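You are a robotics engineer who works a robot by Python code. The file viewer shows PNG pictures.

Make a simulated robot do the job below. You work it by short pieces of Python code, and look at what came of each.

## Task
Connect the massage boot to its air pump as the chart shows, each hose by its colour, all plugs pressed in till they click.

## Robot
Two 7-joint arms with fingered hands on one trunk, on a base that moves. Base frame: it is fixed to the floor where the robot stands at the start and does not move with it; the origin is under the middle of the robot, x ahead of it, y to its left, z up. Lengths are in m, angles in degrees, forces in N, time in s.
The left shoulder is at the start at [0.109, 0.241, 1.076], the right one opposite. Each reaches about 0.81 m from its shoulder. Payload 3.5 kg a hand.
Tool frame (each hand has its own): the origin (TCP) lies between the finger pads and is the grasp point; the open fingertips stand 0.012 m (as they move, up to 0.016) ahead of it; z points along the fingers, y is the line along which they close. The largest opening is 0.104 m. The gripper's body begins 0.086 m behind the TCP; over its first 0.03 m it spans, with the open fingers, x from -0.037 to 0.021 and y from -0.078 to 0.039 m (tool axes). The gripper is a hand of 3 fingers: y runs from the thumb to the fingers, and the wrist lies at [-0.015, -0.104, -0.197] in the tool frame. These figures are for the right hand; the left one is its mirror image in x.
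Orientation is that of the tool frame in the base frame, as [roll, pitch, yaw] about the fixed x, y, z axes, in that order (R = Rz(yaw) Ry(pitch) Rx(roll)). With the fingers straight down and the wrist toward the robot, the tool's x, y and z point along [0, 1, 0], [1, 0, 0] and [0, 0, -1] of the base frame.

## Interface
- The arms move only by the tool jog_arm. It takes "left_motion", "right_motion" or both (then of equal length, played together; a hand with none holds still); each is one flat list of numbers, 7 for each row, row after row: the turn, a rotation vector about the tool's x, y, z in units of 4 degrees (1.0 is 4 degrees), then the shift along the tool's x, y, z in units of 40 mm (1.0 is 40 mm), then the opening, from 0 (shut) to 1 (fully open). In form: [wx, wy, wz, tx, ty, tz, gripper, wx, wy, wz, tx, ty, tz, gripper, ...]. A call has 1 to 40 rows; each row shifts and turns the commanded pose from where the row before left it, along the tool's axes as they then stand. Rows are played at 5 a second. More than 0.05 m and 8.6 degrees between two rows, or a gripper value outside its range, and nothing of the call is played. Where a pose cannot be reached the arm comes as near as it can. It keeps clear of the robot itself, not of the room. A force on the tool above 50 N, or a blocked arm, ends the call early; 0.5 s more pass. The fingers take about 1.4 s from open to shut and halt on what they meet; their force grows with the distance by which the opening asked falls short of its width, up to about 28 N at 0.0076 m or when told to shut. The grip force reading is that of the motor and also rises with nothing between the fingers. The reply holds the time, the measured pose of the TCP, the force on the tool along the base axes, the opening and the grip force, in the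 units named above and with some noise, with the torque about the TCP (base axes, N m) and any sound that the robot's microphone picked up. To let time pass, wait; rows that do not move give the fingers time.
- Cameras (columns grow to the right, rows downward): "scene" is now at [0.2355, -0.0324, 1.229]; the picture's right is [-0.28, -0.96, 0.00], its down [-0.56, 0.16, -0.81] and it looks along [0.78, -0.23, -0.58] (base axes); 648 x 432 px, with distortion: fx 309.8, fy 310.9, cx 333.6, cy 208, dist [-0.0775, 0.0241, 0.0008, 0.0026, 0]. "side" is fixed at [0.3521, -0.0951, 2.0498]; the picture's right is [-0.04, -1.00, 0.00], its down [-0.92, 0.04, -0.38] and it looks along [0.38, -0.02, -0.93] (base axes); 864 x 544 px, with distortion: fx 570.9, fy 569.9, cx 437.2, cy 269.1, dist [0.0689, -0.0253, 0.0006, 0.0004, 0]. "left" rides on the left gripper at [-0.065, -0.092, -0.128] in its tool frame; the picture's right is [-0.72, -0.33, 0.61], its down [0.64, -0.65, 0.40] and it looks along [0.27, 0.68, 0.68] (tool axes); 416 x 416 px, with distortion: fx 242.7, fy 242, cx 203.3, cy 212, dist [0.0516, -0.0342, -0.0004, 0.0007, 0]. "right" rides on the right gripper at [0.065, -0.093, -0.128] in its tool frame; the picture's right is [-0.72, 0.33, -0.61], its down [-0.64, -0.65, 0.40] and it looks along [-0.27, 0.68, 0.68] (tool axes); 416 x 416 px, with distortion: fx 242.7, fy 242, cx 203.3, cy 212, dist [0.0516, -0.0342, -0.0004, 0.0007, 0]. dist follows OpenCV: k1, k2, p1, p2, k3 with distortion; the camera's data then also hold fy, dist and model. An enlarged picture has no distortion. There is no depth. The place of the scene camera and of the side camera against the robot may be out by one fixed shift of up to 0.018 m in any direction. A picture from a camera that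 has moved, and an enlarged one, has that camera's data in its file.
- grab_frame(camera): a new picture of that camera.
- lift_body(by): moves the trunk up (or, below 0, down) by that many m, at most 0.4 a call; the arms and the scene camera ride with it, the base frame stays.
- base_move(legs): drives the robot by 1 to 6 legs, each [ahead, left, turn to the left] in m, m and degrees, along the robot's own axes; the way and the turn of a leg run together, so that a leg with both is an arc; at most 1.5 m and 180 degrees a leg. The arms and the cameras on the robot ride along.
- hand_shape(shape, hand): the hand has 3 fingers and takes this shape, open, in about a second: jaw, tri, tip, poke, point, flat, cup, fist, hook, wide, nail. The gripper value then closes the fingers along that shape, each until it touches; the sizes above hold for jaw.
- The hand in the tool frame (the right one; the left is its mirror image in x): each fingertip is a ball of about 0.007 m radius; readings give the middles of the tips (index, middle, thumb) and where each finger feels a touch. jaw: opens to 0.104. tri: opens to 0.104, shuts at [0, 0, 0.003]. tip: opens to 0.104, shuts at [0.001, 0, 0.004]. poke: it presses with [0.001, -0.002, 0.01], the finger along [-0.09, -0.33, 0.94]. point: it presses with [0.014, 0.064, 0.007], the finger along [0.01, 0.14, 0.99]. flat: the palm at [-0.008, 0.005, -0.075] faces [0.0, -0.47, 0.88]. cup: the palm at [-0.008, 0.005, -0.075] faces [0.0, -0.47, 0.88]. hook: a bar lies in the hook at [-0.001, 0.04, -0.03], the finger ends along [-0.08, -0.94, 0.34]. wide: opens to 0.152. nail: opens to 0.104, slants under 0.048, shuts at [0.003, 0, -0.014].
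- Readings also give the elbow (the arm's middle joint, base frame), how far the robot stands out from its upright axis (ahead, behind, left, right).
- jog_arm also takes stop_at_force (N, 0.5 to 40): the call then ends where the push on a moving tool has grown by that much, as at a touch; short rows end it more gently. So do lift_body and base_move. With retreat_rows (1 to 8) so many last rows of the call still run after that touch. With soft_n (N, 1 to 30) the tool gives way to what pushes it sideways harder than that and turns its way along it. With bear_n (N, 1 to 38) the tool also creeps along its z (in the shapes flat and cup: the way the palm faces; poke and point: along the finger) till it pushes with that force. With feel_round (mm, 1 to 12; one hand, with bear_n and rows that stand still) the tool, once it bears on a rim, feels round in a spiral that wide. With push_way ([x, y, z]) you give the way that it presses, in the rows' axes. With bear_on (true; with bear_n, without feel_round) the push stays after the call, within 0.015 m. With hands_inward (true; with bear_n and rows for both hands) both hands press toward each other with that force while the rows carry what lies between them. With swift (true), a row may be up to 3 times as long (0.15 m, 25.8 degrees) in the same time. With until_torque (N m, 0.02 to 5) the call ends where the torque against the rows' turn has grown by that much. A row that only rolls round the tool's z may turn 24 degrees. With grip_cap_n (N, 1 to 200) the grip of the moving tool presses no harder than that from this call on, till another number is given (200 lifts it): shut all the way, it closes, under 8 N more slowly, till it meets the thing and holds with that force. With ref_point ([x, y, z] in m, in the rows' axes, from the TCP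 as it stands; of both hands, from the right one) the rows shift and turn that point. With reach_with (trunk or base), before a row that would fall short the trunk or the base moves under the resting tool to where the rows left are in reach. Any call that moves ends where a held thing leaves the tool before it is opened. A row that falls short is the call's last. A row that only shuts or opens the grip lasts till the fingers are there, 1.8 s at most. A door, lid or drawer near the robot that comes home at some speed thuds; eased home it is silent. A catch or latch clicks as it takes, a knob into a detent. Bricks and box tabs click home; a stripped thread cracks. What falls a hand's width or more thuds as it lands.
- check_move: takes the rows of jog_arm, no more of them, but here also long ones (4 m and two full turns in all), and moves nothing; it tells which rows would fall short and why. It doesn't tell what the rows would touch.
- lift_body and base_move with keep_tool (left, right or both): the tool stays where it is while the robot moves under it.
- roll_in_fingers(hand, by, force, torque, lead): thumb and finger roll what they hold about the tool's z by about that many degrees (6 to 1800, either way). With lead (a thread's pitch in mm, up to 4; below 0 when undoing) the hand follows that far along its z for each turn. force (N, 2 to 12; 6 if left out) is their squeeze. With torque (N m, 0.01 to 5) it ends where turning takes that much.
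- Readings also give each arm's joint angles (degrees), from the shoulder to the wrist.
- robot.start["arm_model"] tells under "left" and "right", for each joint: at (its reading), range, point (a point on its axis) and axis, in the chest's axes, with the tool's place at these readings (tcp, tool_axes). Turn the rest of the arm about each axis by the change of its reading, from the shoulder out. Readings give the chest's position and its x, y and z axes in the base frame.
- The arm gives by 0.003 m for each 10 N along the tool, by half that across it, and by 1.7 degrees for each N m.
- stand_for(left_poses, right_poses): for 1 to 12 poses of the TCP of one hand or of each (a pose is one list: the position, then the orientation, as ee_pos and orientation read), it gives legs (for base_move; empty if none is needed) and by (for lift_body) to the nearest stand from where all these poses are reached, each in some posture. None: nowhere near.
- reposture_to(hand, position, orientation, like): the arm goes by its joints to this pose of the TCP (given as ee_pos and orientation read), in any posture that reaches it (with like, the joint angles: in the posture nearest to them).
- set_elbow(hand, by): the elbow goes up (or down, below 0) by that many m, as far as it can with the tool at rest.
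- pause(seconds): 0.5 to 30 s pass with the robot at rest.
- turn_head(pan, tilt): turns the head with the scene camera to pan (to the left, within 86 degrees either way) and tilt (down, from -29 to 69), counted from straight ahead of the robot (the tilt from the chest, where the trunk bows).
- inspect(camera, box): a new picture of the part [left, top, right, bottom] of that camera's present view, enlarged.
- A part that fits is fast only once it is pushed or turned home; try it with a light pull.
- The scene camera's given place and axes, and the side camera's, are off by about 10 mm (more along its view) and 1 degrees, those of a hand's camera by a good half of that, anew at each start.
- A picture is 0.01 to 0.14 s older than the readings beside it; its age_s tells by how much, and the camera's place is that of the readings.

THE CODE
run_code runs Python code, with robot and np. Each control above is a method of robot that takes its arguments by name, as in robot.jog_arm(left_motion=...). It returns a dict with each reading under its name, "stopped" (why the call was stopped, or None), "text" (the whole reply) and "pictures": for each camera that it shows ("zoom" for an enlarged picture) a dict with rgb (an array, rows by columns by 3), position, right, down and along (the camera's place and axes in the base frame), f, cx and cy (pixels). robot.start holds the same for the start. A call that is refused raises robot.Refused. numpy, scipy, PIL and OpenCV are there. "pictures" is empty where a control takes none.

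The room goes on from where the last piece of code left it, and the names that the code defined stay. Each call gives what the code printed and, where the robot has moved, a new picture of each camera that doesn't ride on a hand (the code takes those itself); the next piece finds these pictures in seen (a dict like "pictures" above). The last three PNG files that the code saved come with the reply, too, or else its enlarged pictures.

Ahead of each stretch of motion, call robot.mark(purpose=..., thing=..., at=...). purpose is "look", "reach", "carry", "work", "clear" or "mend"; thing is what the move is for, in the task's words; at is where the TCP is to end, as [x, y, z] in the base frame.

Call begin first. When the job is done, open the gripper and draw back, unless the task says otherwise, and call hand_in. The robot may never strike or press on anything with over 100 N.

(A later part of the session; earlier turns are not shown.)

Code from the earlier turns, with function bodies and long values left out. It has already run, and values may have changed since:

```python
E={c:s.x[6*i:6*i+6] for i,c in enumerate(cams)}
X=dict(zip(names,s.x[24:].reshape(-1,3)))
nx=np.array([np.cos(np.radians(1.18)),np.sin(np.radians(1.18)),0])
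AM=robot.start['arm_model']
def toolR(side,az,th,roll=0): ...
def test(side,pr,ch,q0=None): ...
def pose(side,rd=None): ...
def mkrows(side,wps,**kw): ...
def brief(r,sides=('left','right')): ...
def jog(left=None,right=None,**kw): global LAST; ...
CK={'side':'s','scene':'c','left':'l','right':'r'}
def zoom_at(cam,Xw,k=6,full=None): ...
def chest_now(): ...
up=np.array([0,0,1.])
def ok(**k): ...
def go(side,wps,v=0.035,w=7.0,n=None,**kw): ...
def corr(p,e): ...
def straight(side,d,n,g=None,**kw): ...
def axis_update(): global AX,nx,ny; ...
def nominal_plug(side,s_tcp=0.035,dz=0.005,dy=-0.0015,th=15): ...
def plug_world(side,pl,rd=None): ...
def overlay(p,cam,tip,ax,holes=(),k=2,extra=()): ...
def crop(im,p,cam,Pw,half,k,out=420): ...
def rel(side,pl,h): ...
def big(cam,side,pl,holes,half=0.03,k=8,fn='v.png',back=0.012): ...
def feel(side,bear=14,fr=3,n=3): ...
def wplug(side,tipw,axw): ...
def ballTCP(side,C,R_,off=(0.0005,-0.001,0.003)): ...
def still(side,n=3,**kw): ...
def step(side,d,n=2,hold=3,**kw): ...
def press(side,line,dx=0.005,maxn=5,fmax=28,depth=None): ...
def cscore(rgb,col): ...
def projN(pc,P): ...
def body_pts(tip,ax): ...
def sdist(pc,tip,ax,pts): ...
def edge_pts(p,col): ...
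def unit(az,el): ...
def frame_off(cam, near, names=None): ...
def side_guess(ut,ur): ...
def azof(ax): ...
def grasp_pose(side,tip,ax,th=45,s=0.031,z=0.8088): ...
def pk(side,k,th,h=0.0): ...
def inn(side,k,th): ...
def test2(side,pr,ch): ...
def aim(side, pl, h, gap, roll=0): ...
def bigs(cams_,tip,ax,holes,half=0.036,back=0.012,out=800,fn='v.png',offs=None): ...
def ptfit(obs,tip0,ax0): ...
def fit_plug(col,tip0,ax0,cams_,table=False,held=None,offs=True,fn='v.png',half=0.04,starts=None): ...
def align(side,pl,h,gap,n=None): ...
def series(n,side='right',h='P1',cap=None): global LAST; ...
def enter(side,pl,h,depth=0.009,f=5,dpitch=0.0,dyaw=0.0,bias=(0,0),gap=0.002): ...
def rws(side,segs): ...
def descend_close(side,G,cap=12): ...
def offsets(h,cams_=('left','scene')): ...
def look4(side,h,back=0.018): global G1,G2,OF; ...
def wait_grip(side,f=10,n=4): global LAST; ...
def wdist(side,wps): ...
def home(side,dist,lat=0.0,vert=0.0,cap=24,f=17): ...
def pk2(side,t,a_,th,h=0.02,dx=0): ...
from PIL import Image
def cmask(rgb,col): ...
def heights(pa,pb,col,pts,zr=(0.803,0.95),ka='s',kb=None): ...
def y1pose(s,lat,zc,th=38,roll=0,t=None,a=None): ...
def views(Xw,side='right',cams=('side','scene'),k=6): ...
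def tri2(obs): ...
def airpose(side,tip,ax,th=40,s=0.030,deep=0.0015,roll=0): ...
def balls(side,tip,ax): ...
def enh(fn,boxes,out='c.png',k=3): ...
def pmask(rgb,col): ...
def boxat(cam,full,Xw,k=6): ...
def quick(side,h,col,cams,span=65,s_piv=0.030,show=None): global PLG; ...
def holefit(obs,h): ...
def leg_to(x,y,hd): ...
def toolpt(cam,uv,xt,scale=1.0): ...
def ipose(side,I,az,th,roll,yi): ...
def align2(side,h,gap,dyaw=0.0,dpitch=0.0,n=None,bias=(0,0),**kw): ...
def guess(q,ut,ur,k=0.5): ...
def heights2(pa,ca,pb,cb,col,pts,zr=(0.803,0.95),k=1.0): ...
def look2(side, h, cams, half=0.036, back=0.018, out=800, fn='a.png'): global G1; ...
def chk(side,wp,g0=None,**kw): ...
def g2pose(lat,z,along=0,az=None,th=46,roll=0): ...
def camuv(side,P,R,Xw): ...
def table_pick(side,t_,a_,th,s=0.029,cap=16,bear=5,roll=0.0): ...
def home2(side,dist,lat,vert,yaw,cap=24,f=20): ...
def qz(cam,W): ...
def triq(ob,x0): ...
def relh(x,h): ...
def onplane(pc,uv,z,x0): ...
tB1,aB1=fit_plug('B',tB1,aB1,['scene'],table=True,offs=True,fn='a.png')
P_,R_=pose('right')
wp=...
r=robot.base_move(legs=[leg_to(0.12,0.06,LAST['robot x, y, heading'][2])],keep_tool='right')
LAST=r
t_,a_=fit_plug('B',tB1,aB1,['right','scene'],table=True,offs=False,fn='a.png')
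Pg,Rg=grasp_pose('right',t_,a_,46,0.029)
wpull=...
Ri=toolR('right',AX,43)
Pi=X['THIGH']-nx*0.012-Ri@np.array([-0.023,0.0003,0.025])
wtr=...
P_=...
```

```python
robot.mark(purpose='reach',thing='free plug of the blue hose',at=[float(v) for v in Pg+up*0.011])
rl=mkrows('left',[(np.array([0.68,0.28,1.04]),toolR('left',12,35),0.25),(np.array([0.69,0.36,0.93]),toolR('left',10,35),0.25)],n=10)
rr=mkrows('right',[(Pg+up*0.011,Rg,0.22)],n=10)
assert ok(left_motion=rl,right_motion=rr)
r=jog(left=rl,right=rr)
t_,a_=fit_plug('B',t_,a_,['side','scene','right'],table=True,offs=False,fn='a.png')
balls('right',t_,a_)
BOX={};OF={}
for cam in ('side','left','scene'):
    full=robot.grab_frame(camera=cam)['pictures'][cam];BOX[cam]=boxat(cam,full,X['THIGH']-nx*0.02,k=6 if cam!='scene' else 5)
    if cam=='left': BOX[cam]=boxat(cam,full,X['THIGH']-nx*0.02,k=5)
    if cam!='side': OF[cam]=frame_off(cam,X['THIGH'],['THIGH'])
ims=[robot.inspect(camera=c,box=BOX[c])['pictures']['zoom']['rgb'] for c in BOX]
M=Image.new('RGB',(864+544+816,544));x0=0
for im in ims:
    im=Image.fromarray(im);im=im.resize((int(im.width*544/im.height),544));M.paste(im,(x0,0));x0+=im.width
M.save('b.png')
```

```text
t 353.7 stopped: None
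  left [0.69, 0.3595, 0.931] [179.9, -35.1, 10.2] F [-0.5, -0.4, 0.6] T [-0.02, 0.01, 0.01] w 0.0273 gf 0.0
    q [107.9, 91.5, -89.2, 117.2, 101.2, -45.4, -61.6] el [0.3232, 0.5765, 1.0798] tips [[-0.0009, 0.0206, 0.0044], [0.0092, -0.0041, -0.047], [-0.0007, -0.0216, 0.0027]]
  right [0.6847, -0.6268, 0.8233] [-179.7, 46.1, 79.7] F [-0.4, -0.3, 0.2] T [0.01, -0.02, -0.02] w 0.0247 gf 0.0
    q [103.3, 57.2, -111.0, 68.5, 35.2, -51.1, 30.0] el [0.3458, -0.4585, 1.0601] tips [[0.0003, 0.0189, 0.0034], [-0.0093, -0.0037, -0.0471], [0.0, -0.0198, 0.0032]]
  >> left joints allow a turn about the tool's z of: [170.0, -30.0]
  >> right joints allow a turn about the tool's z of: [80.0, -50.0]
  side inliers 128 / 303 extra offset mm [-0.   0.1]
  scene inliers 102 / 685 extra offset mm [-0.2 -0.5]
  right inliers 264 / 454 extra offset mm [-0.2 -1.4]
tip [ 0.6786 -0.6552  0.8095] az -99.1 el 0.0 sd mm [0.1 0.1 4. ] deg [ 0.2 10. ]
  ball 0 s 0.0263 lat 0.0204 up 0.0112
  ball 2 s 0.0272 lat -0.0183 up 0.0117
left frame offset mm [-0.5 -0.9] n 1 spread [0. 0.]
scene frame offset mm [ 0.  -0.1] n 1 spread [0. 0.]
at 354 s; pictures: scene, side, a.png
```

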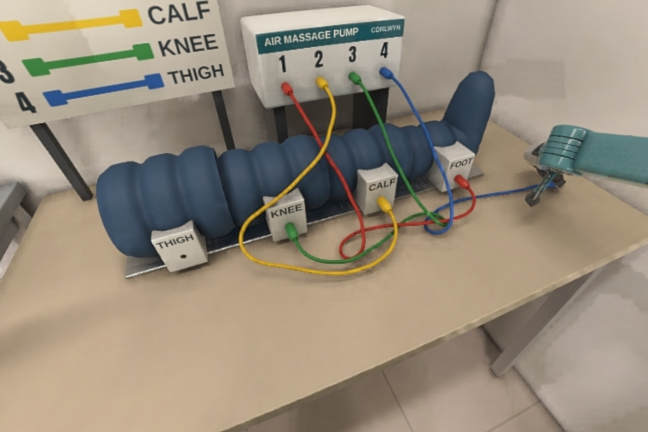

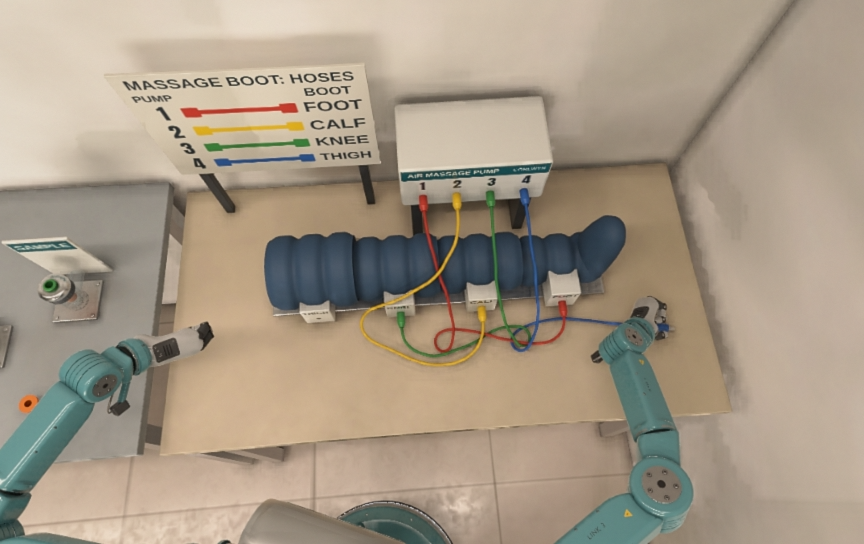

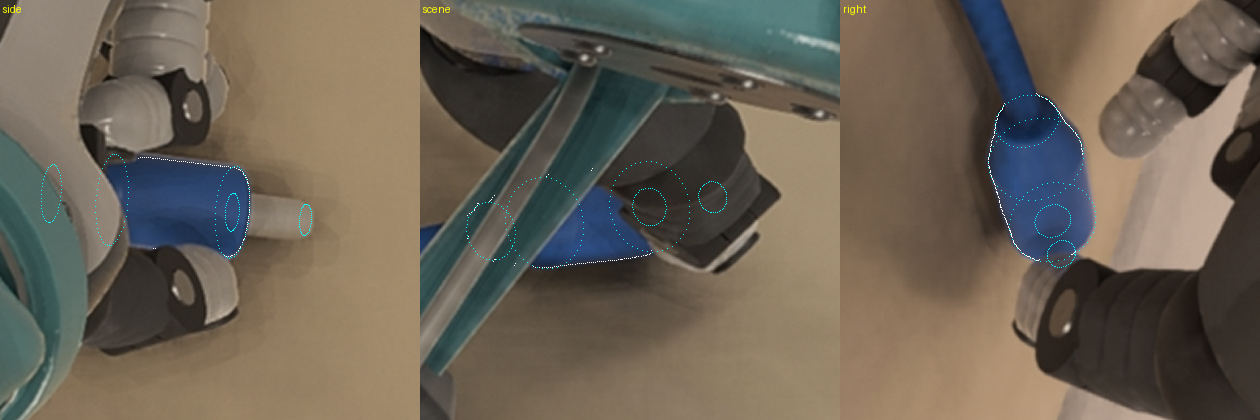

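```python
tB,aB=t_,unit(np.radians(-99.8),0)
r=table_pick('right',tB,aB,th=46,s=0.0285,cap=16,bear=5)
PLG=wplug('right',tB,aB);print(PLG)
assert 0.007<r['right_grip_width']<0.013 and r['right_grasp_force']>6
P_,R_=pose('right')
wp=[(P_+up*0.02,R_,0),(np.array([0.56,-0.645,0.842]),toolR('right',-107,46),0),(np.array([0.38,-0.625,0.85]),toolR('right',-117,46),0)]
robot.mark(purpose='carry',thing='blue plug: draw its hose out from under the red hose',at=[0.38,-0.625,0.85])
r=go('right',wp,v=0.028,w=7)
```

```text
t 354.8 stopped: None
  right [0.6842, -0.6251, 0.8119] [-179.9, 45.7, 80.1] F [0.2, 0.5, 0.5] T [0.02, 0.01, -0.02] w 0.0247 gf 0.0
    q [101.7, 57.1, -110.8, 68.4, 34.3, -49.9, 31.3] el [0.3431, -0.4591, 1.0609] tips [[0.0003, 0.0189, 0.0034], [-0.0093, -0.0037, -0.0471], [0.0, -0.0198, 0.0032]]
  >> right joints allow a turn about the tool's z of: [80.0, -50.0]
  ball 0 s 0.0283 lat 0.0193 up -0.0002
  ball 2 s 0.0284 lat -0.0194 up 0.0002
t 356.6 stopped: None
  right [0.6848, -0.6248, 0.8111] [179.2, 46.1, 79.7] F [1.4, -1.1, 5.2] T [-0.08, -0.14, 0.0] w 0.0121 gf 16.1
    q [101.4, 57.2, -110.7, 68.7, 33.0, -49.7, 32.4] el [0.3423, -0.46, 1.0593] tips [[0.0015, 0.0141, 0.0037], [-0.0089, -0.0041, -0.0504], [0.0002, -0.0126, 0.0027]]
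  >> left_mean force: [-0.18, -0.01, 0.05]
  >> right_mean force: [0.47, -0.05, 4.19]
  >> right_touch: [[0.0012, 0.0118, 0.0059], -, [0.0004, -0.0076, 0.0033]]
  >> right joints allow a turn about the tool's z of: [80.0, -50.0]
  ball 0 s 0.0294 lat 0.0151 up -0.0019
  ball 2 s 0.0292 lat -0.0116 up -0.0005
(array([-0.0204, -0.001 ,  0.0234]), array([-0.6934, -0.0013,  0.7206]))
t 359.9 stopped: None
  right [0.3804, -0.6247, 0.8487] [-179.6, 45.9, 63.2] F [0.6, 0.6, -0.1] T [0.0, -0.01, -0.03] w 0.0112 gf 7.3
    q [106.5, 109.7, -109.0, 125.6, 21.4, -74.4, 35.6] el [0.0754, -0.4754, 1.0649] tips [[0.0015, 0.0141, 0.0037], [-0.0085, -0.0025, -0.0594], [0.0005, -0.0135, 0.0034]]
  >> right_touch: [[0.0005, 0.0097, 0.004], -, [0.0008, -0.0082, 0.0033]]
  >> right joints allow a turn about the tool's z of: [60.0, -200.0]
   err mm [ 0.4  0.3 -1.3] deg [ 0.2  0.2 -0.1]
at 360 s; pictures: scene, side
```

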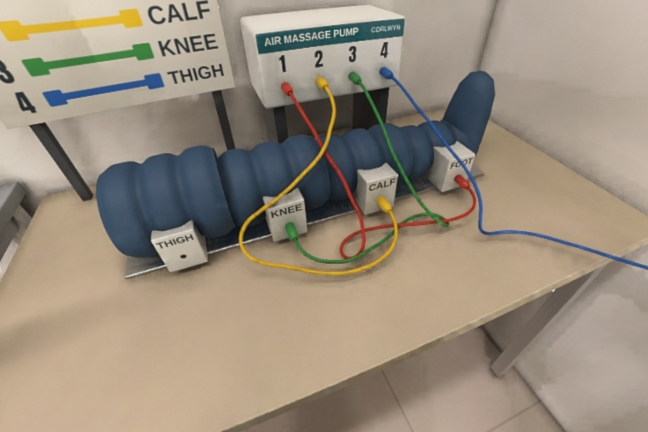

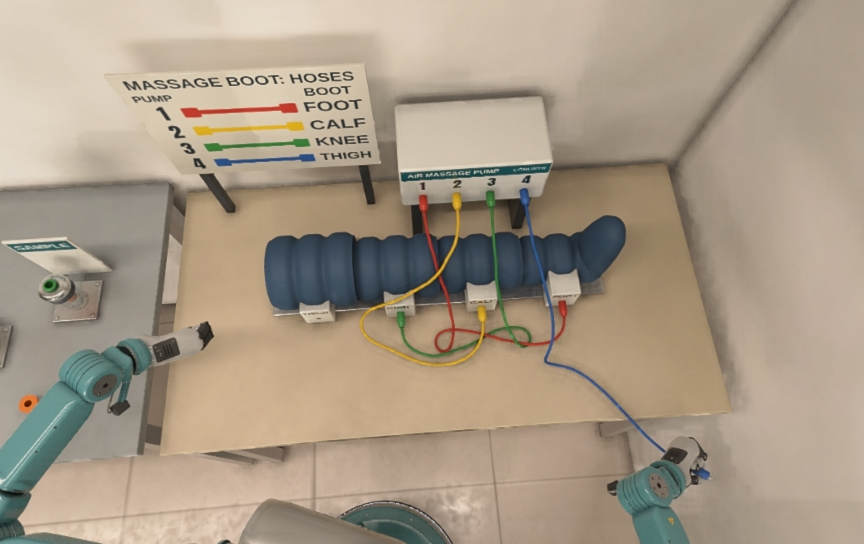

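```python
PLG=(np.array([-0.0204,0.0003,0.0234]),np.array([-0.6934,0.0,0.7206]))
wA=[(np.array([0.47,-0.57,1.05]),toolR('right',-92,55),0),(np.array([0.58,-0.37,1.23]),toolR('right',-50,68),0),(np.array([0.61,-0.12,1.21]),toolR('right',-18,66),0),(np.array([0.62,0.02,1.11]),toolR('right',-5,58),0)]
wB=[(np.array([0.50,-0.55,1.05]),toolR('right',-88,55),0),(np.array([0.60,-0.36,1.2]),toolR('right',-48,68),0),(np.array([0.62,-0.10,1.16]),toolR('right',-12,63),0),(np.array([0.625,0.02,1.08]),toolR('right',-4,57),0)]
wp=wA if ok(right_motion=mkrows('right',wA,v=0.04,w=7.5)) else wB
robot.mark(purpose='carry',thing='blue plug to the THIGH socket',at=[0.69,0.13,0.845])
r=go('right',wp,v=0.04,w=7.5)
```

```text
t 367.9 stopped: None
  right [0.619, 0.022, 1.1078] [179.7, 57.9, 174.8] F [-1.0, 0.5, -0.7] T [-0.05, -0.01, -0.03] w 0.0097 gf 7.3
    q [119.7, 26.1, -72.8, 124.1, 59.0, -66.8, -5.0] el [0.4483, -0.3411, 1.1594] tips [[0.0006, 0.0125, 0.0041], [-0.0085, -0.0025, -0.0594], [0.0002, -0.0116, 0.0032]]
  >> right_touch: [[0.0003, 0.0079, 0.0034], -, [0.0007, -0.0102, 0.003]]
  >> right joints allow a turn about the tool's z of: [80.0, -190.0]
   err mm [-1.   2.  -2.2] deg [0.2 0.1 0.1]
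at 368 s; pictures: scene, side
```

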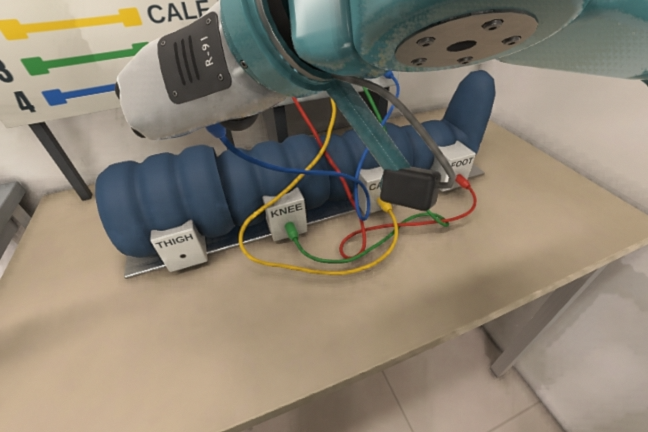

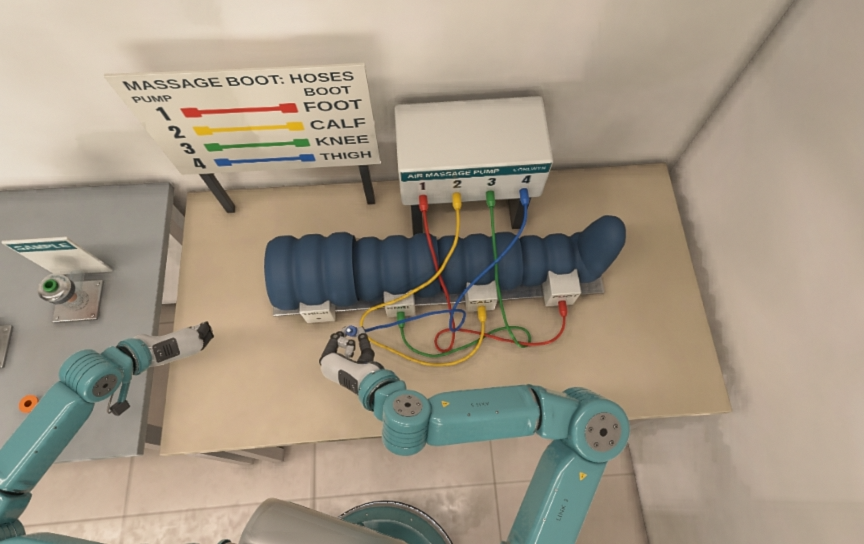

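```python
P_,R_=pose('right')
fr=robot.grab_frame(camera='right')['pictures']['right']
pr_=robot.inspect(camera='right',box=[130,180,290,340])['pictures']['zoom']
ps_=zoom_at('side',P_);pl_=zoom_at('left',P_,k=4)
M=Image.new('RGB',(544*2+864,544));M.paste(Image.fromarray(pr_['rgb']).resize((544,544)),(0,0));M.paste(Image.fromarray(ps_['rgb']),(544,0))
if pl_ is not None: M.paste(Image.fromarray(pl_['rgb']).resize((544,544)),(544+864,0))
M.save('a.png',compress_level=1)
```

```text
at 369 s; pictures: a.png
```

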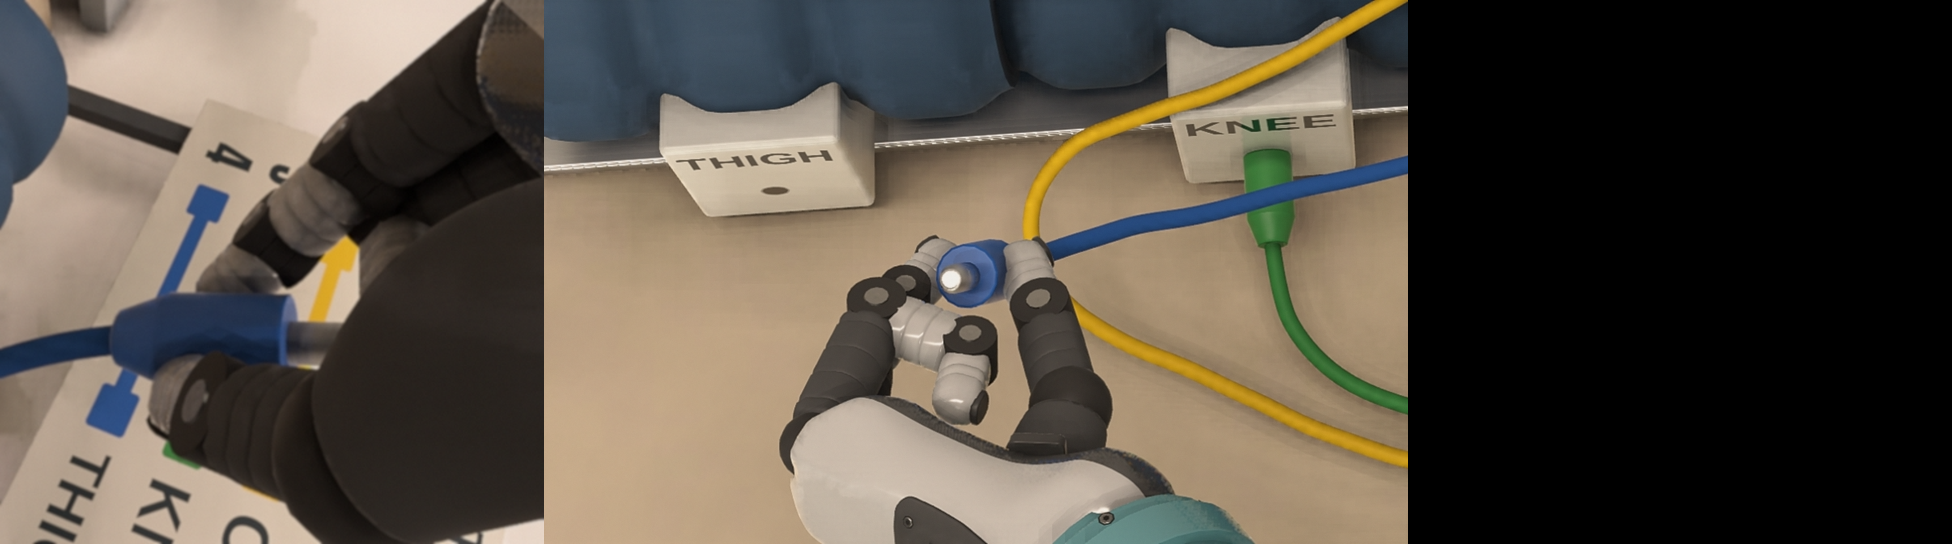

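```python
wp=[(np.array([0.59,0.09,0.99]),toolR('right',32,52),0),(np.array([0.555,0.135,0.89]),toolR('right',62,47),0),(np.array([0.55,0.145,0.855]),toolR('right',68,46),0)]
robot.mark(purpose='mend',thing='blue plug pivoted in the pinch: swing it level in front of the THIGH socket',at=[0.55,0.145,0.855])
r=go('right',wp,v=0.035,w=8)
def peek(Xw):
    pr_=robot.inspect(camera='right',box=[130,180,290,340])['pictures']['zoom']
    ps_=zoom_at('side',Xw);pc_=zoom_at('scene',Xw,k=3.5)
    M=Image.new('RGB',(544+864+816,544));M.paste(Image.fromarray(pr_['rgb']).resize((544,544)),(0,0));M.paste(Image.fromarray(ps_['rgb']),(544,0))
    if pc_ is not None: M.paste(Image.fromarray(pc_['rgb']).resize((816,544)),(544+864,0))
    M.save('a.png',compress_level=1)
peek(pose('right')[0])
```

```text
t 372.8 stopped: stopped in row 12 (right hand): the held thing left the tool; the commanded pose is now the measured one
  right [0.5474, 0.1424, 0.8566] [179.8, 45.7, -112.3] F [-0.2, -0.7, 0.3] T [0.0, -0.01, -0.01] w 0.0001 gf 6.7
    q [85.4, 11.5, -80.7, 91.4, 115.5, -58.0, -115.8] el [0.4723, -0.2689, 0.9881] tips [[0.0008, 0.0074, 0.003], [-0.0094, -0.004, -0.0466], [-0.0001, -0.007, 0.0028]]
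  >> right joints allow a turn about the tool's z of: [130.0, -230.0]
  >> stopped in row 12 (right hand): the held thing left the tool; the commanded pose is now the measured one
   err mm [-2.6 -2.6  1.6] deg [-0.2  0.2 -0.2]
at 373 s; pictures: scene, side
```

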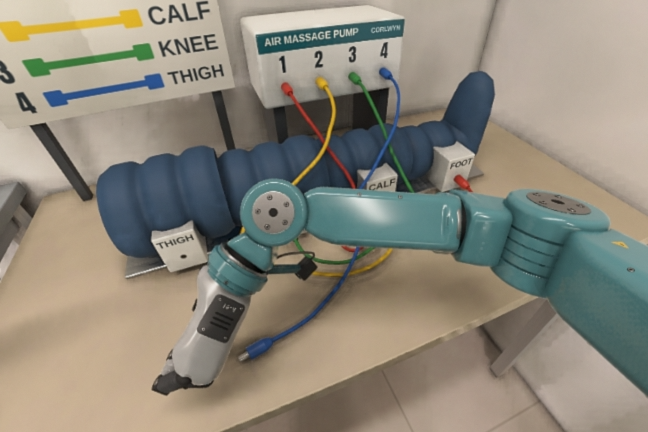

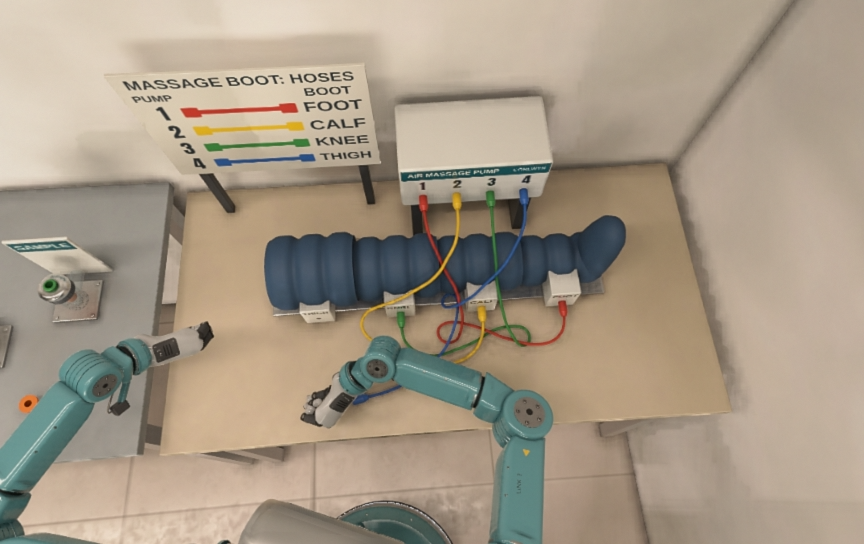

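```python
p=zoom_at('side',np.array([0.74,-0.15,0.88]),k=5);Image.fromarray(p['rgb']).save('a.png')
p=zoom_at('scene',np.array([0.74,-0.15,0.88]),k=4);Image.fromarray(p['rgb']).resize((972,648)).save('b.png')
fl=robot.grab_frame(camera='left')['pictures']['left'];fr=robot.grab_frame(camera='right')['pictures']['right']
pl_=zoom_at('left',np.array([0.72,-0.15,0.87]),k=4)
M=Image.new('RGB',(832*3,832));M.paste(Image.fromarray(fl['rgb']).resize((832,832)),(0,0));M.paste(Image.fromarray(fr['rgb']).resize((832,832)),(832,0));M.paste(Image.fromarray(pl_['rgb']).resize((832,832)),(1664,0));M.save('c.png')
```

```text
at 373 s; pictures: a.png, b.png
```

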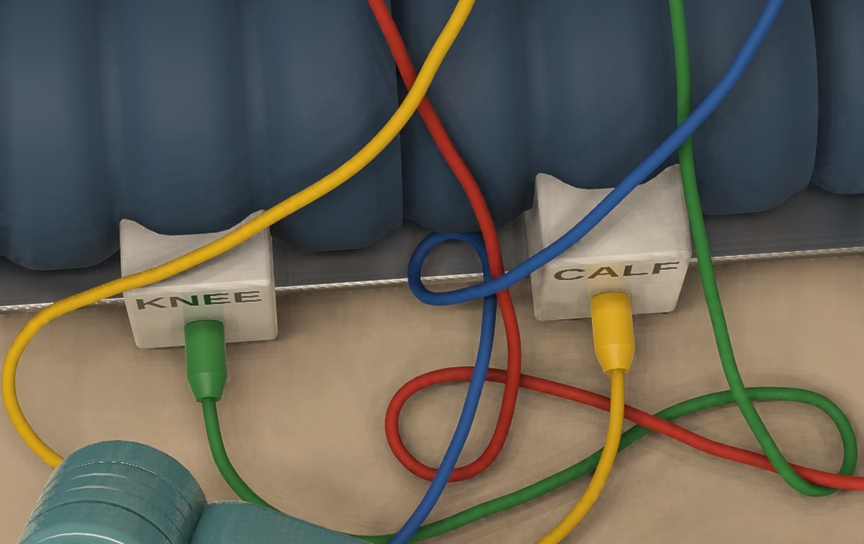

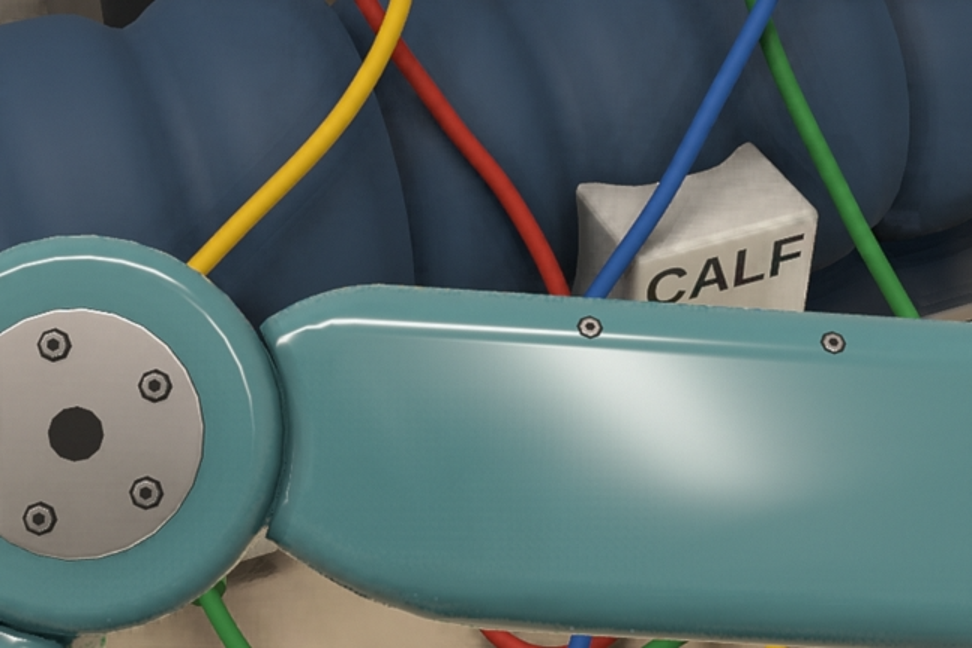

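```python
full=robot.grab_frame(camera='scene')['pictures']['scene'];pc=corr(full,E[CK['scene']])
c1=onplane(pc,(241,358),0.8095,[0.55,0.06]);c2=onplane(pc,(271,341),0.8095,[0.55,0.06]);a0=(c1-c2)/np.linalg.norm(c1-c2);print(c1,c2,azof(a0))
tB,aB=fit_plug('B',c1,a0,['scene','left','right'],table=True,offs=False,fn='a.png')
ch=chest_now()
for side in ('right','left'):
    for th in (10,20,30,38,46):
        pr=grasp_pose(side,tB,aB,th,0.029);sg=1 if side=='right' else -1
        t=test2(side,pr,ch);t0=test(side,pr,ch,np.array(LAST[side+'_joint angles']))
        print(side,th,t[3],t0[3],t0[0],'el',t0[2],'cam',(pr[0]+pr[1]@np.array([0.065*sg,-0.093,-0.128])).round(3),'wrist',(pr[0]+pr[1]@np.array([-0.015*sg,-0.104,-0.197])).round(3))
print(AM['right']['range'])
```

```text
[0.5524 0.0711 0.8095] [0.5615 0.0277 0.8095] 101.93692287537303
  scene inliers 459 / 592 extra offset mm [-0.   0.9]
tip [0.5526 0.0738 0.8095] az 102.5 el 0.0 sd mm [0.6 0.5 4. ] deg [ 0.2 10. ]
right 10 15 15 [ 102.   -8. -102.   58.  126. -100. -138.] el [ 0.5  -0.17  1.06] cam [ 0.668 -0.018  0.926] wrist [0.664 0.049 1.008]
right 20 16 16 [  97.   -2.  -95.   61.  124.  -99. -143.] el [ 0.49 -0.2   1.04] cam [ 0.672 -0.037  0.909] wrist [0.672 0.016 1.002]
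right 30 16 16 [  92.    2.  -87.   63.  122.  -99. -148.] el [ 0.49 -0.22  1.01] cam [ 0.675 -0.053  0.89 ] wrist [ 0.679 -0.016  0.989]
right 38 15 15 [  87.    4.  -80.   63.  121. -100. -152.] el [ 0.48 -0.23  0.99] cam [ 0.678 -0.062  0.872] wrist [ 0.684 -0.04   0.976]
right 46 13 13 [  81.    6.  -74.   62.  119. -102. -157.] el [ 0.47 -0.24  0.97] cam [ 0.679 -0.07   0.853] wrist [ 0.689 -0.062  0.959]
left 10 22 22 [ 119.    3. -117.  118.   71.  -93.  133.] el [0.55 0.23 1.14] cam [ 0.487 -0.059  0.926] wrist [0.462 0.004 1.008]
left 20 19 19 [ 121.   -4. -119.  110.   80.  -94.  126.] el [0.54 0.19 1.15] cam [ 0.491 -0.077  0.909] wrist [ 0.469 -0.029  1.002]
left 30 13 13 [ 121.  -10. -121.  101.   86.  -98.  118.] el [0.53 0.16 1.15] cam [ 0.495 -0.093  0.89 ] wrist [ 0.477 -0.061  0.989]
left 38 8 8 [ 119.  -15. -123.   94.   89. -102.  111.] el [0.53 0.14 1.14] cam [ 0.497 -0.103  0.872] wrist [ 0.482 -0.085  0.976]
left 46 4 4 [ 116.  -19. -125.   87.   90. -107.  104.] el [0.52 0.12 1.12] cam [ 0.499 -0.11   0.853] wrist [ 0.487 -0.106  0.959]
[[-66.0, 170.0], [-23.0, 147.0], [-147.0, 147.0], [2.0, 144.0], [-164.0, 164.0], [-115.0, 115.0], [-172.0, 172.0]]
at 373 s; pictures: a.png
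```

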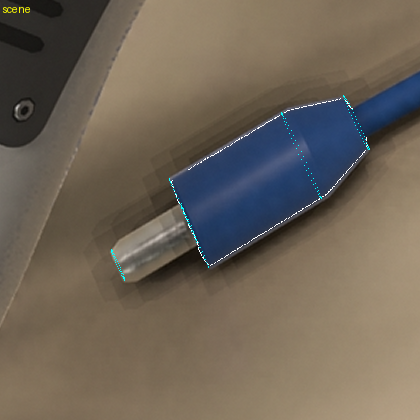

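View /workdir/runs/start0/c.png

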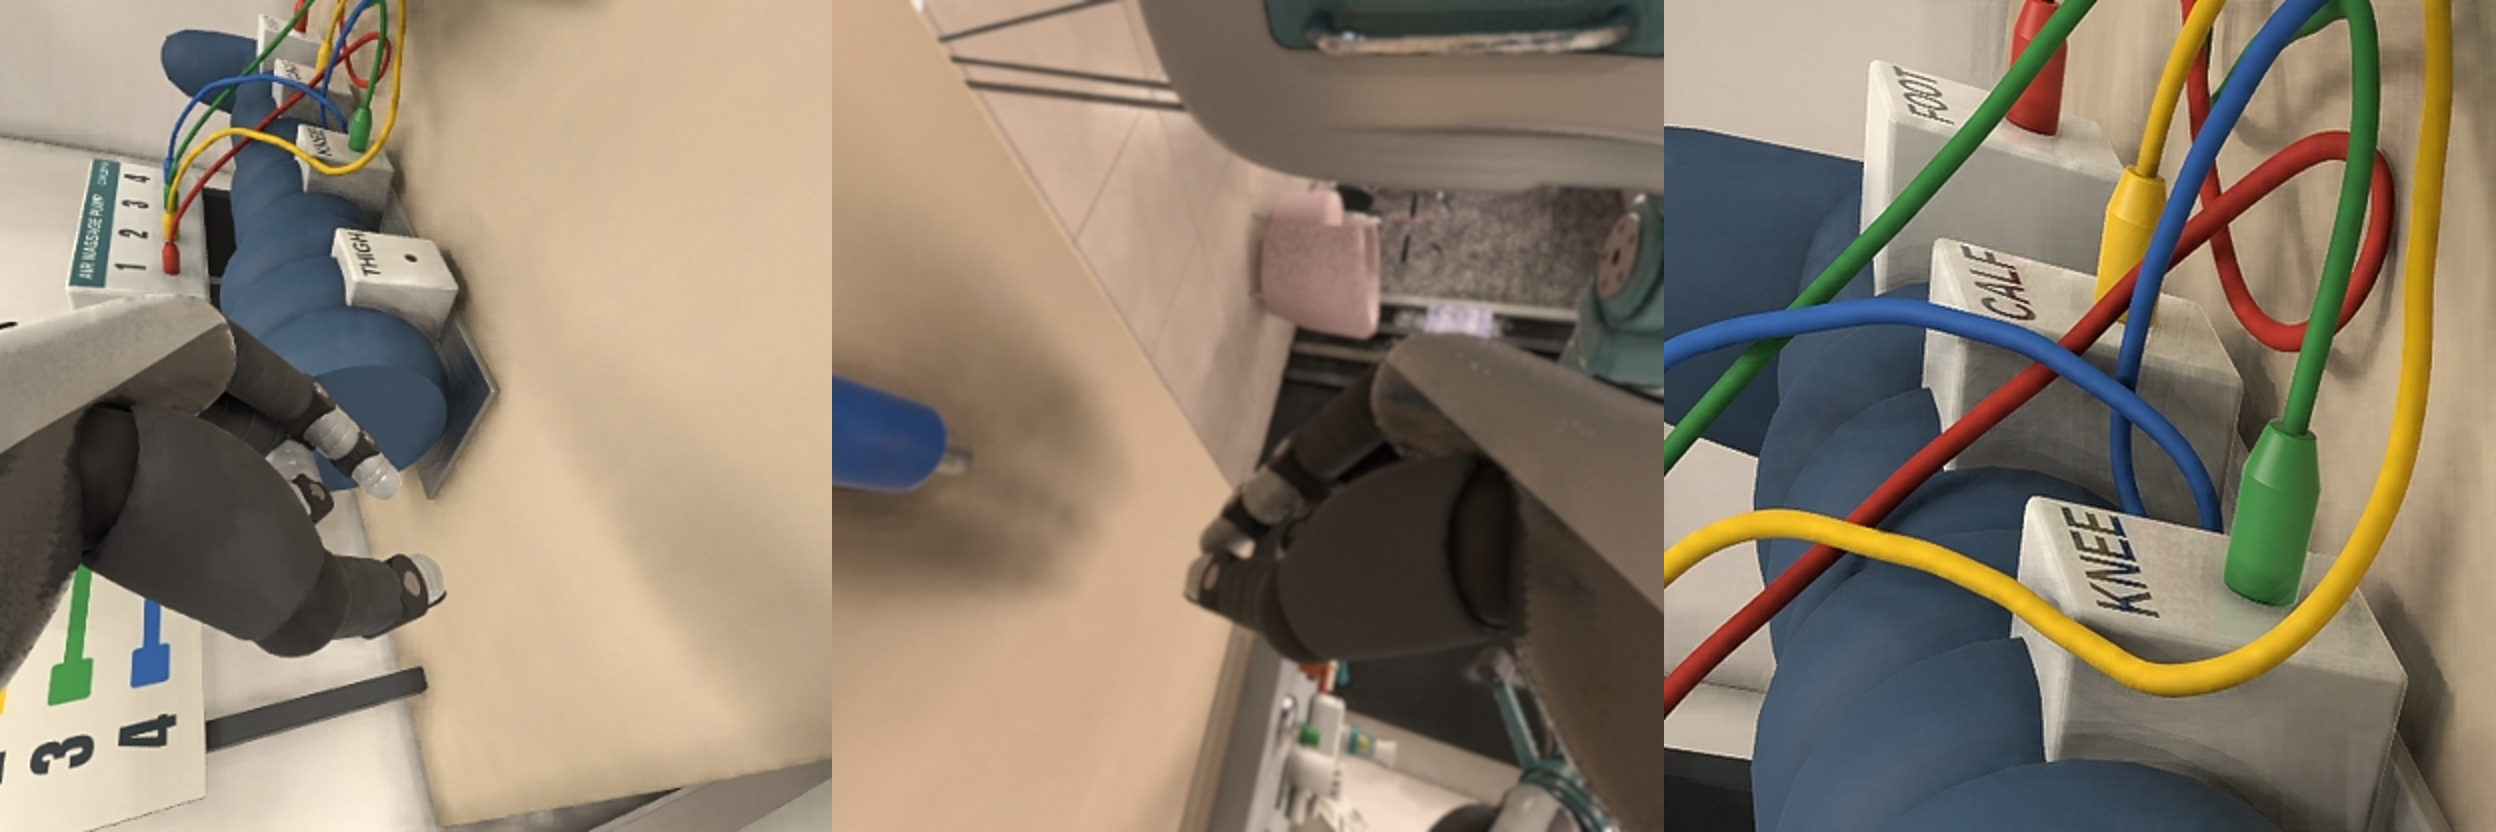

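```python
aH=unit(np.radians(101),0)
Pg,Rg=grasp_pose('right',tB,aB,33,0.029);Rg=toolR('right',101,33)
robot.mark(purpose='mend',thing='pick up the blue plug that slipped',at=[float(v) for v in Pg])
wp=[(Pg+up*0.05+np.array([0,0.02,0]),toolR('right',96,35),0.24),(Pg+up*0.012,Rg,0.24)]
r=go('right',wp,n=8,grip_cap_n=200)
t_,a_=fit_plug('B',tB,aB,['side','scene','right'],table=True,offs=False,fn='a.png')
balls('right',t_,a_)
```

```text
t 374.9 stopped: None
  right [0.5614, 0.0432, 0.8226] [-179.9, 33.1, -78.6] F [0.2, 0.7, -0.6] T [0.05, 0.0, -0.01] w 0.0267 gf 0.1
    q [90.0, 4.0, -82.8, 64.5, 121.6, -99.7, -147.3] el [0.4857, -0.2303, 1.0109] tips [[0.0, 0.0191, 0.0046], [-0.0094, -0.004, -0.0466], [0.0009, -0.0197, 0.0019]]
  >> right joints allow a turn about the tool's z of: [170.0, -40.0]
   err mm [ 2.8 -1.4 -0.7] deg [ 0.1 -0.1  0.3]
  side inliers 103 / 225 extra offset mm [0. 0.]
  scene inliers 225 / 322 extra offset mm [-0.  -0.3]
  right inliers 252 / 498 extra offset mm [-0.5  0.5]
tip [0.5511 0.074  0.8095] az 102.4 el 0.0 sd mm [0.1 0.1 4. ] deg [ 0.3 10. ]
  ball 0 s 0.0294 lat 0.0157 up 0.0092
  ball 2 s 0.0324 lat -0.0231 up 0.011
at 375 s; pictures: scene, side, a.png
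```

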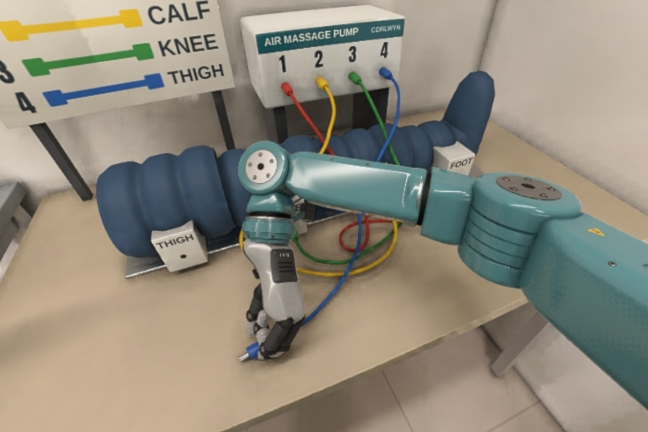

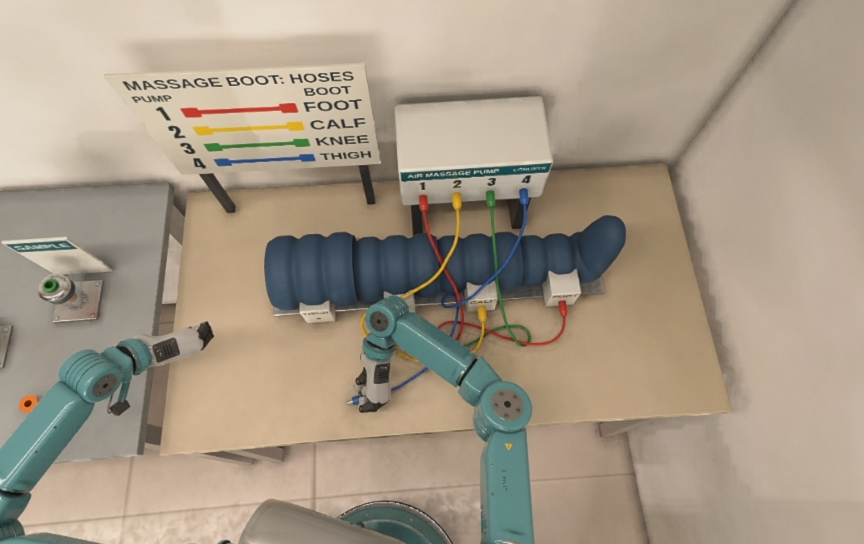

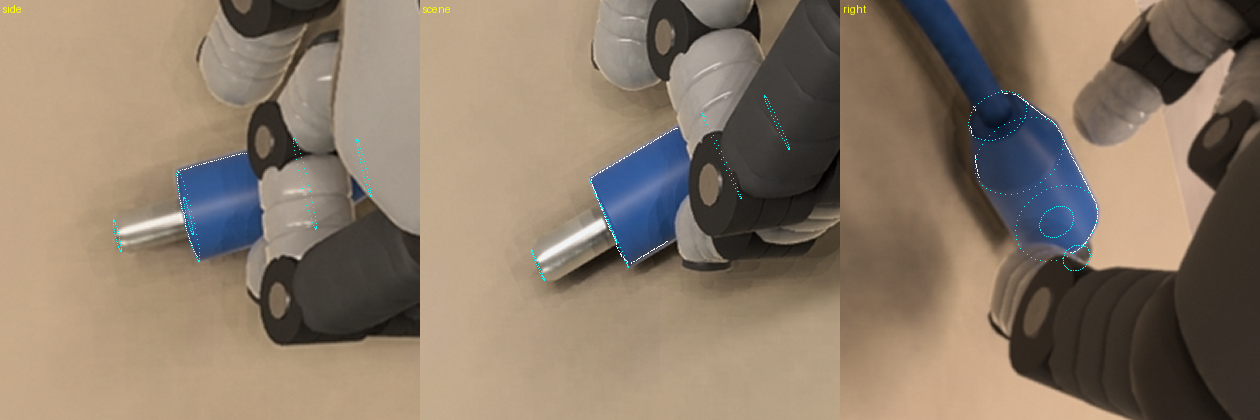

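```python
tB,aB=t_,unit(np.radians(102),0)
r=table_pick('right',tB,aB,th=33,s=0.028,cap=16,bear=5)
PLG=wplug('right',tB,aB);print(PLG)
assert 0.007<r['right_grip_width']<0.0135 and r['right_grasp_force']>6
P_,R_=pose('right')
wp=[(P_+up*0.015+np.array([0,0.01,0]),R_,0),(np.array([0.55,0.15,0.855]),toolR('right',98,33),0)]
robot.mark(purpose='mend',thing='blue hose: pull its curl open',at=[0.55,0.15,0.855])
r=go('right',wp,v=0.022,w=7)
```

```text
t 376.0 stopped: None
  right [0.5548, 0.0455, 0.8121] [-179.7, 33.2, -78.2] F [0.2, 0.4, -0.1] T [0.02, -0.02, -0.03] w 0.0267 gf 0.0
    q [88.9, 3.9, -83.3, 65.0, 120.6, -98.9, -147.6] el [0.4859, -0.2292, 1.0003] tips [[0.0, 0.0191, 0.0046], [-0.0094, -0.004, -0.0466], [0.0009, -0.0197, 0.0019]]
  >> right joints allow a turn about the tool's z of: [170.0, -40.0]
  ball 0 s 0.026 lat 0.0214 up -0.0013
  ball 2 s 0.0285 lat -0.0174 up 0.0006
t 377.7 stopped: None
  right [0.5553, 0.0463, 0.8119] [-179.9, 33.3, -78.1] F [-1.8, 0.3, 5.8] T [0.01, 0.08, 0.0] w 0.0137 gf 16.2
    q [88.7, 3.7, -83.1, 64.8, 120.7, -99.1, -147.7] el [0.4847, -0.2303, 1.0004] tips [[0.001, 0.014, 0.0041], [-0.0095, -0.0028, -0.0504], [0.0009, -0.013, 0.0023]]
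  >> left_mean force: [0.22, -0.3, 0.21]
  >> right_mean force: [-0.86, -0.68, 4.86]
  >> right_touch: [[0.0009, 0.0102, 0.0059], -, [0.0007, -0.0078, 0.0018]]
  >> right joints allow a turn about the tool's z of: [170.0, -40.0]
  ball 0 s 0.0265 lat 0.0157 up -0.0016
  ball 2 s 0.0275 lat -0.0113 up 0.0
(array([-0.0221, -0.0016,  0.0174]), array([-0.8358,  0.0027,  0.549 ]))
Traceback (most recent call last):
  File "code229", line 4, in <module>
    assert 0.007<r['right_grip_width']<0.0135 and r['right_grasp_force']>6
           ^^^^^^^^^^^^^^^^^^^^^^^^^^^^^^^^^^^^^^^^^^^^^^^^^^^^^^^^^^^^^^^
AssertionError
at 378 s; pictures: scene, side
```

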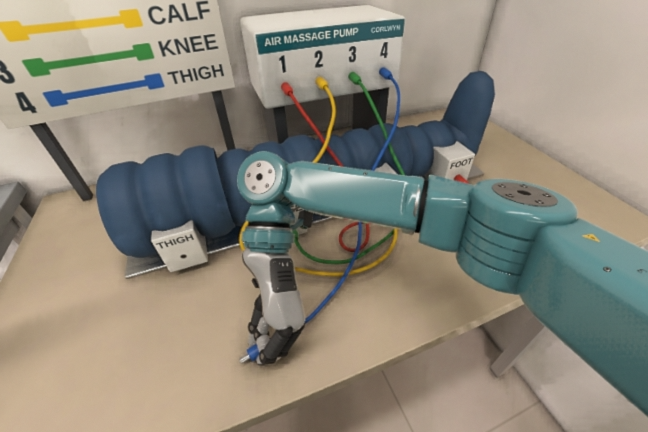

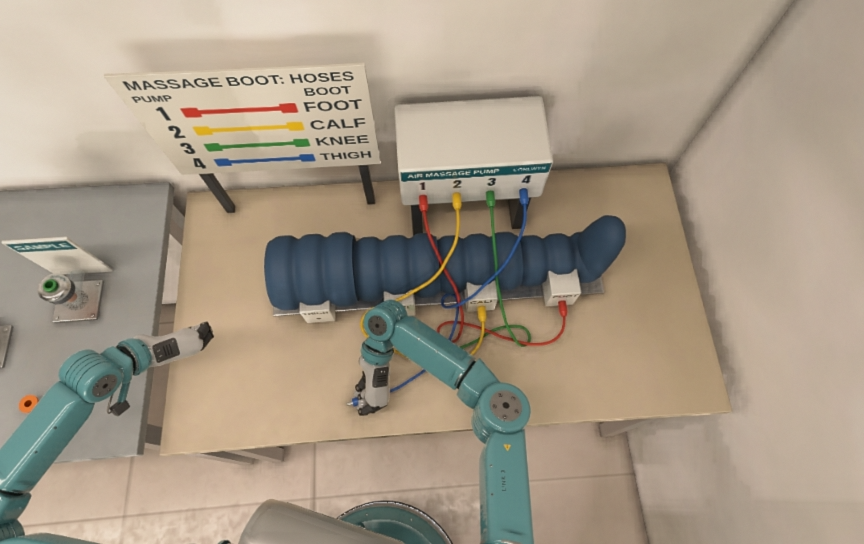

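```python
P_,R_=pose('right')
wp=[(P_+up*0.015+np.array([0,0.01,0]),R_,0),(np.array([0.55,0.15,0.85]),toolR('right',98,33),0)]
robot.mark(purpose='mend',thing='blue hose: pull its curl open',at=[0.55,0.15,0.85])
r=go('right',wp,v=0.022,w=7)
```

```text
t 379.6 stopped: None
  right [0.5501, 0.1492, 0.8491] [179.8, 32.8, -82.1] F [0.7, -1.0, -0.9] T [0.04, 0.04, 0.01] w 0.0125 gf 6.9
    q [94.0, -12.3, -84.4, 52.6, 125.1, -94.6, -141.0] el [0.4899, -0.1456, 1.027] tips [[0.0016, 0.013, 0.0045], [-0.0078, -0.0015, -0.0591], [0.0003, -0.0157, 0.0027]]
  >> right_touch: [[0.0016, 0.0096, 0.0039], -, [0.0008, -0.0097, 0.0028]]
  >> right joints allow a turn about the tool's z of: [150.0, -50.0]
   err mm [ 0.1 -0.8 -0.9] deg [-0.2  0.1  0. ]
at 380 s; pictures: scene, side
```

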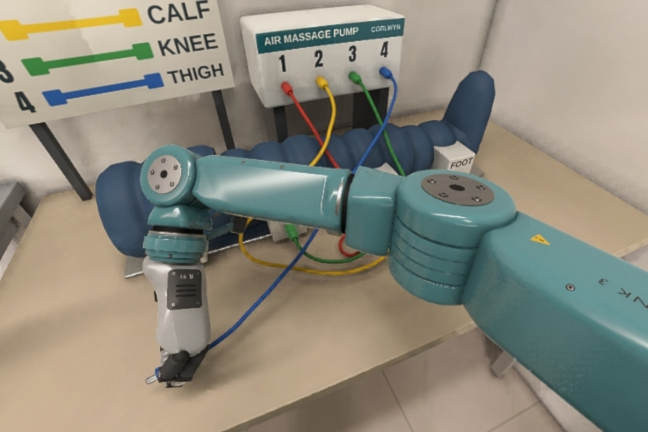

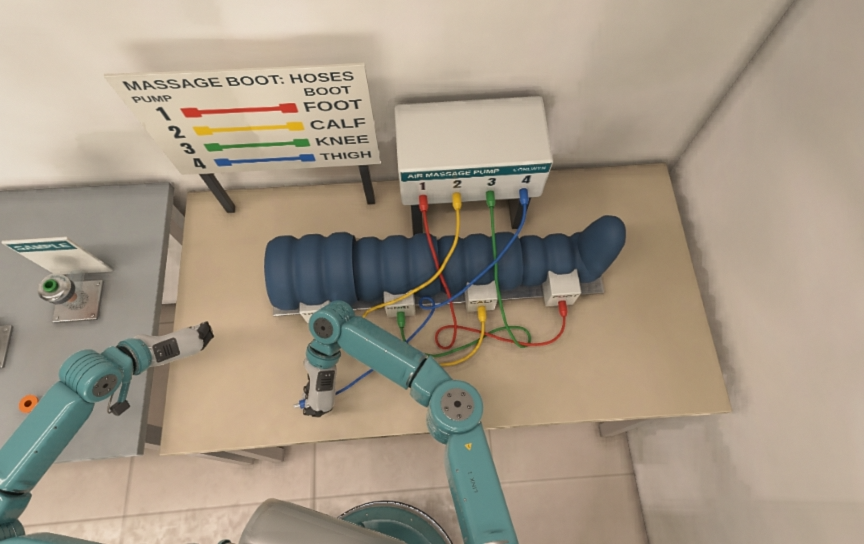

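```python
a_=robot.inspect(camera='side',box=[360,260,504,350])['pictures']['zoom']
b_=robot.inspect(camera='left',box=[130,0,234,104])['pictures']['zoom']
c_=robot.inspect(camera='right',box=[130,180,290,340])['pictures']['zoom']
M=Image.new('RGB',(864+544*2,544));M.paste(Image.fromarray(a_['rgb']),(0,0));M.paste(Image.fromarray(b_['rgb']).resize((544,544)),(864,0));M.paste(Image.fromarray(c_['rgb']).resize((544,544)),(864+544,0));M.save('a.png',compress_level=1)
```

```text
at 382 s; pictures: a.png
```

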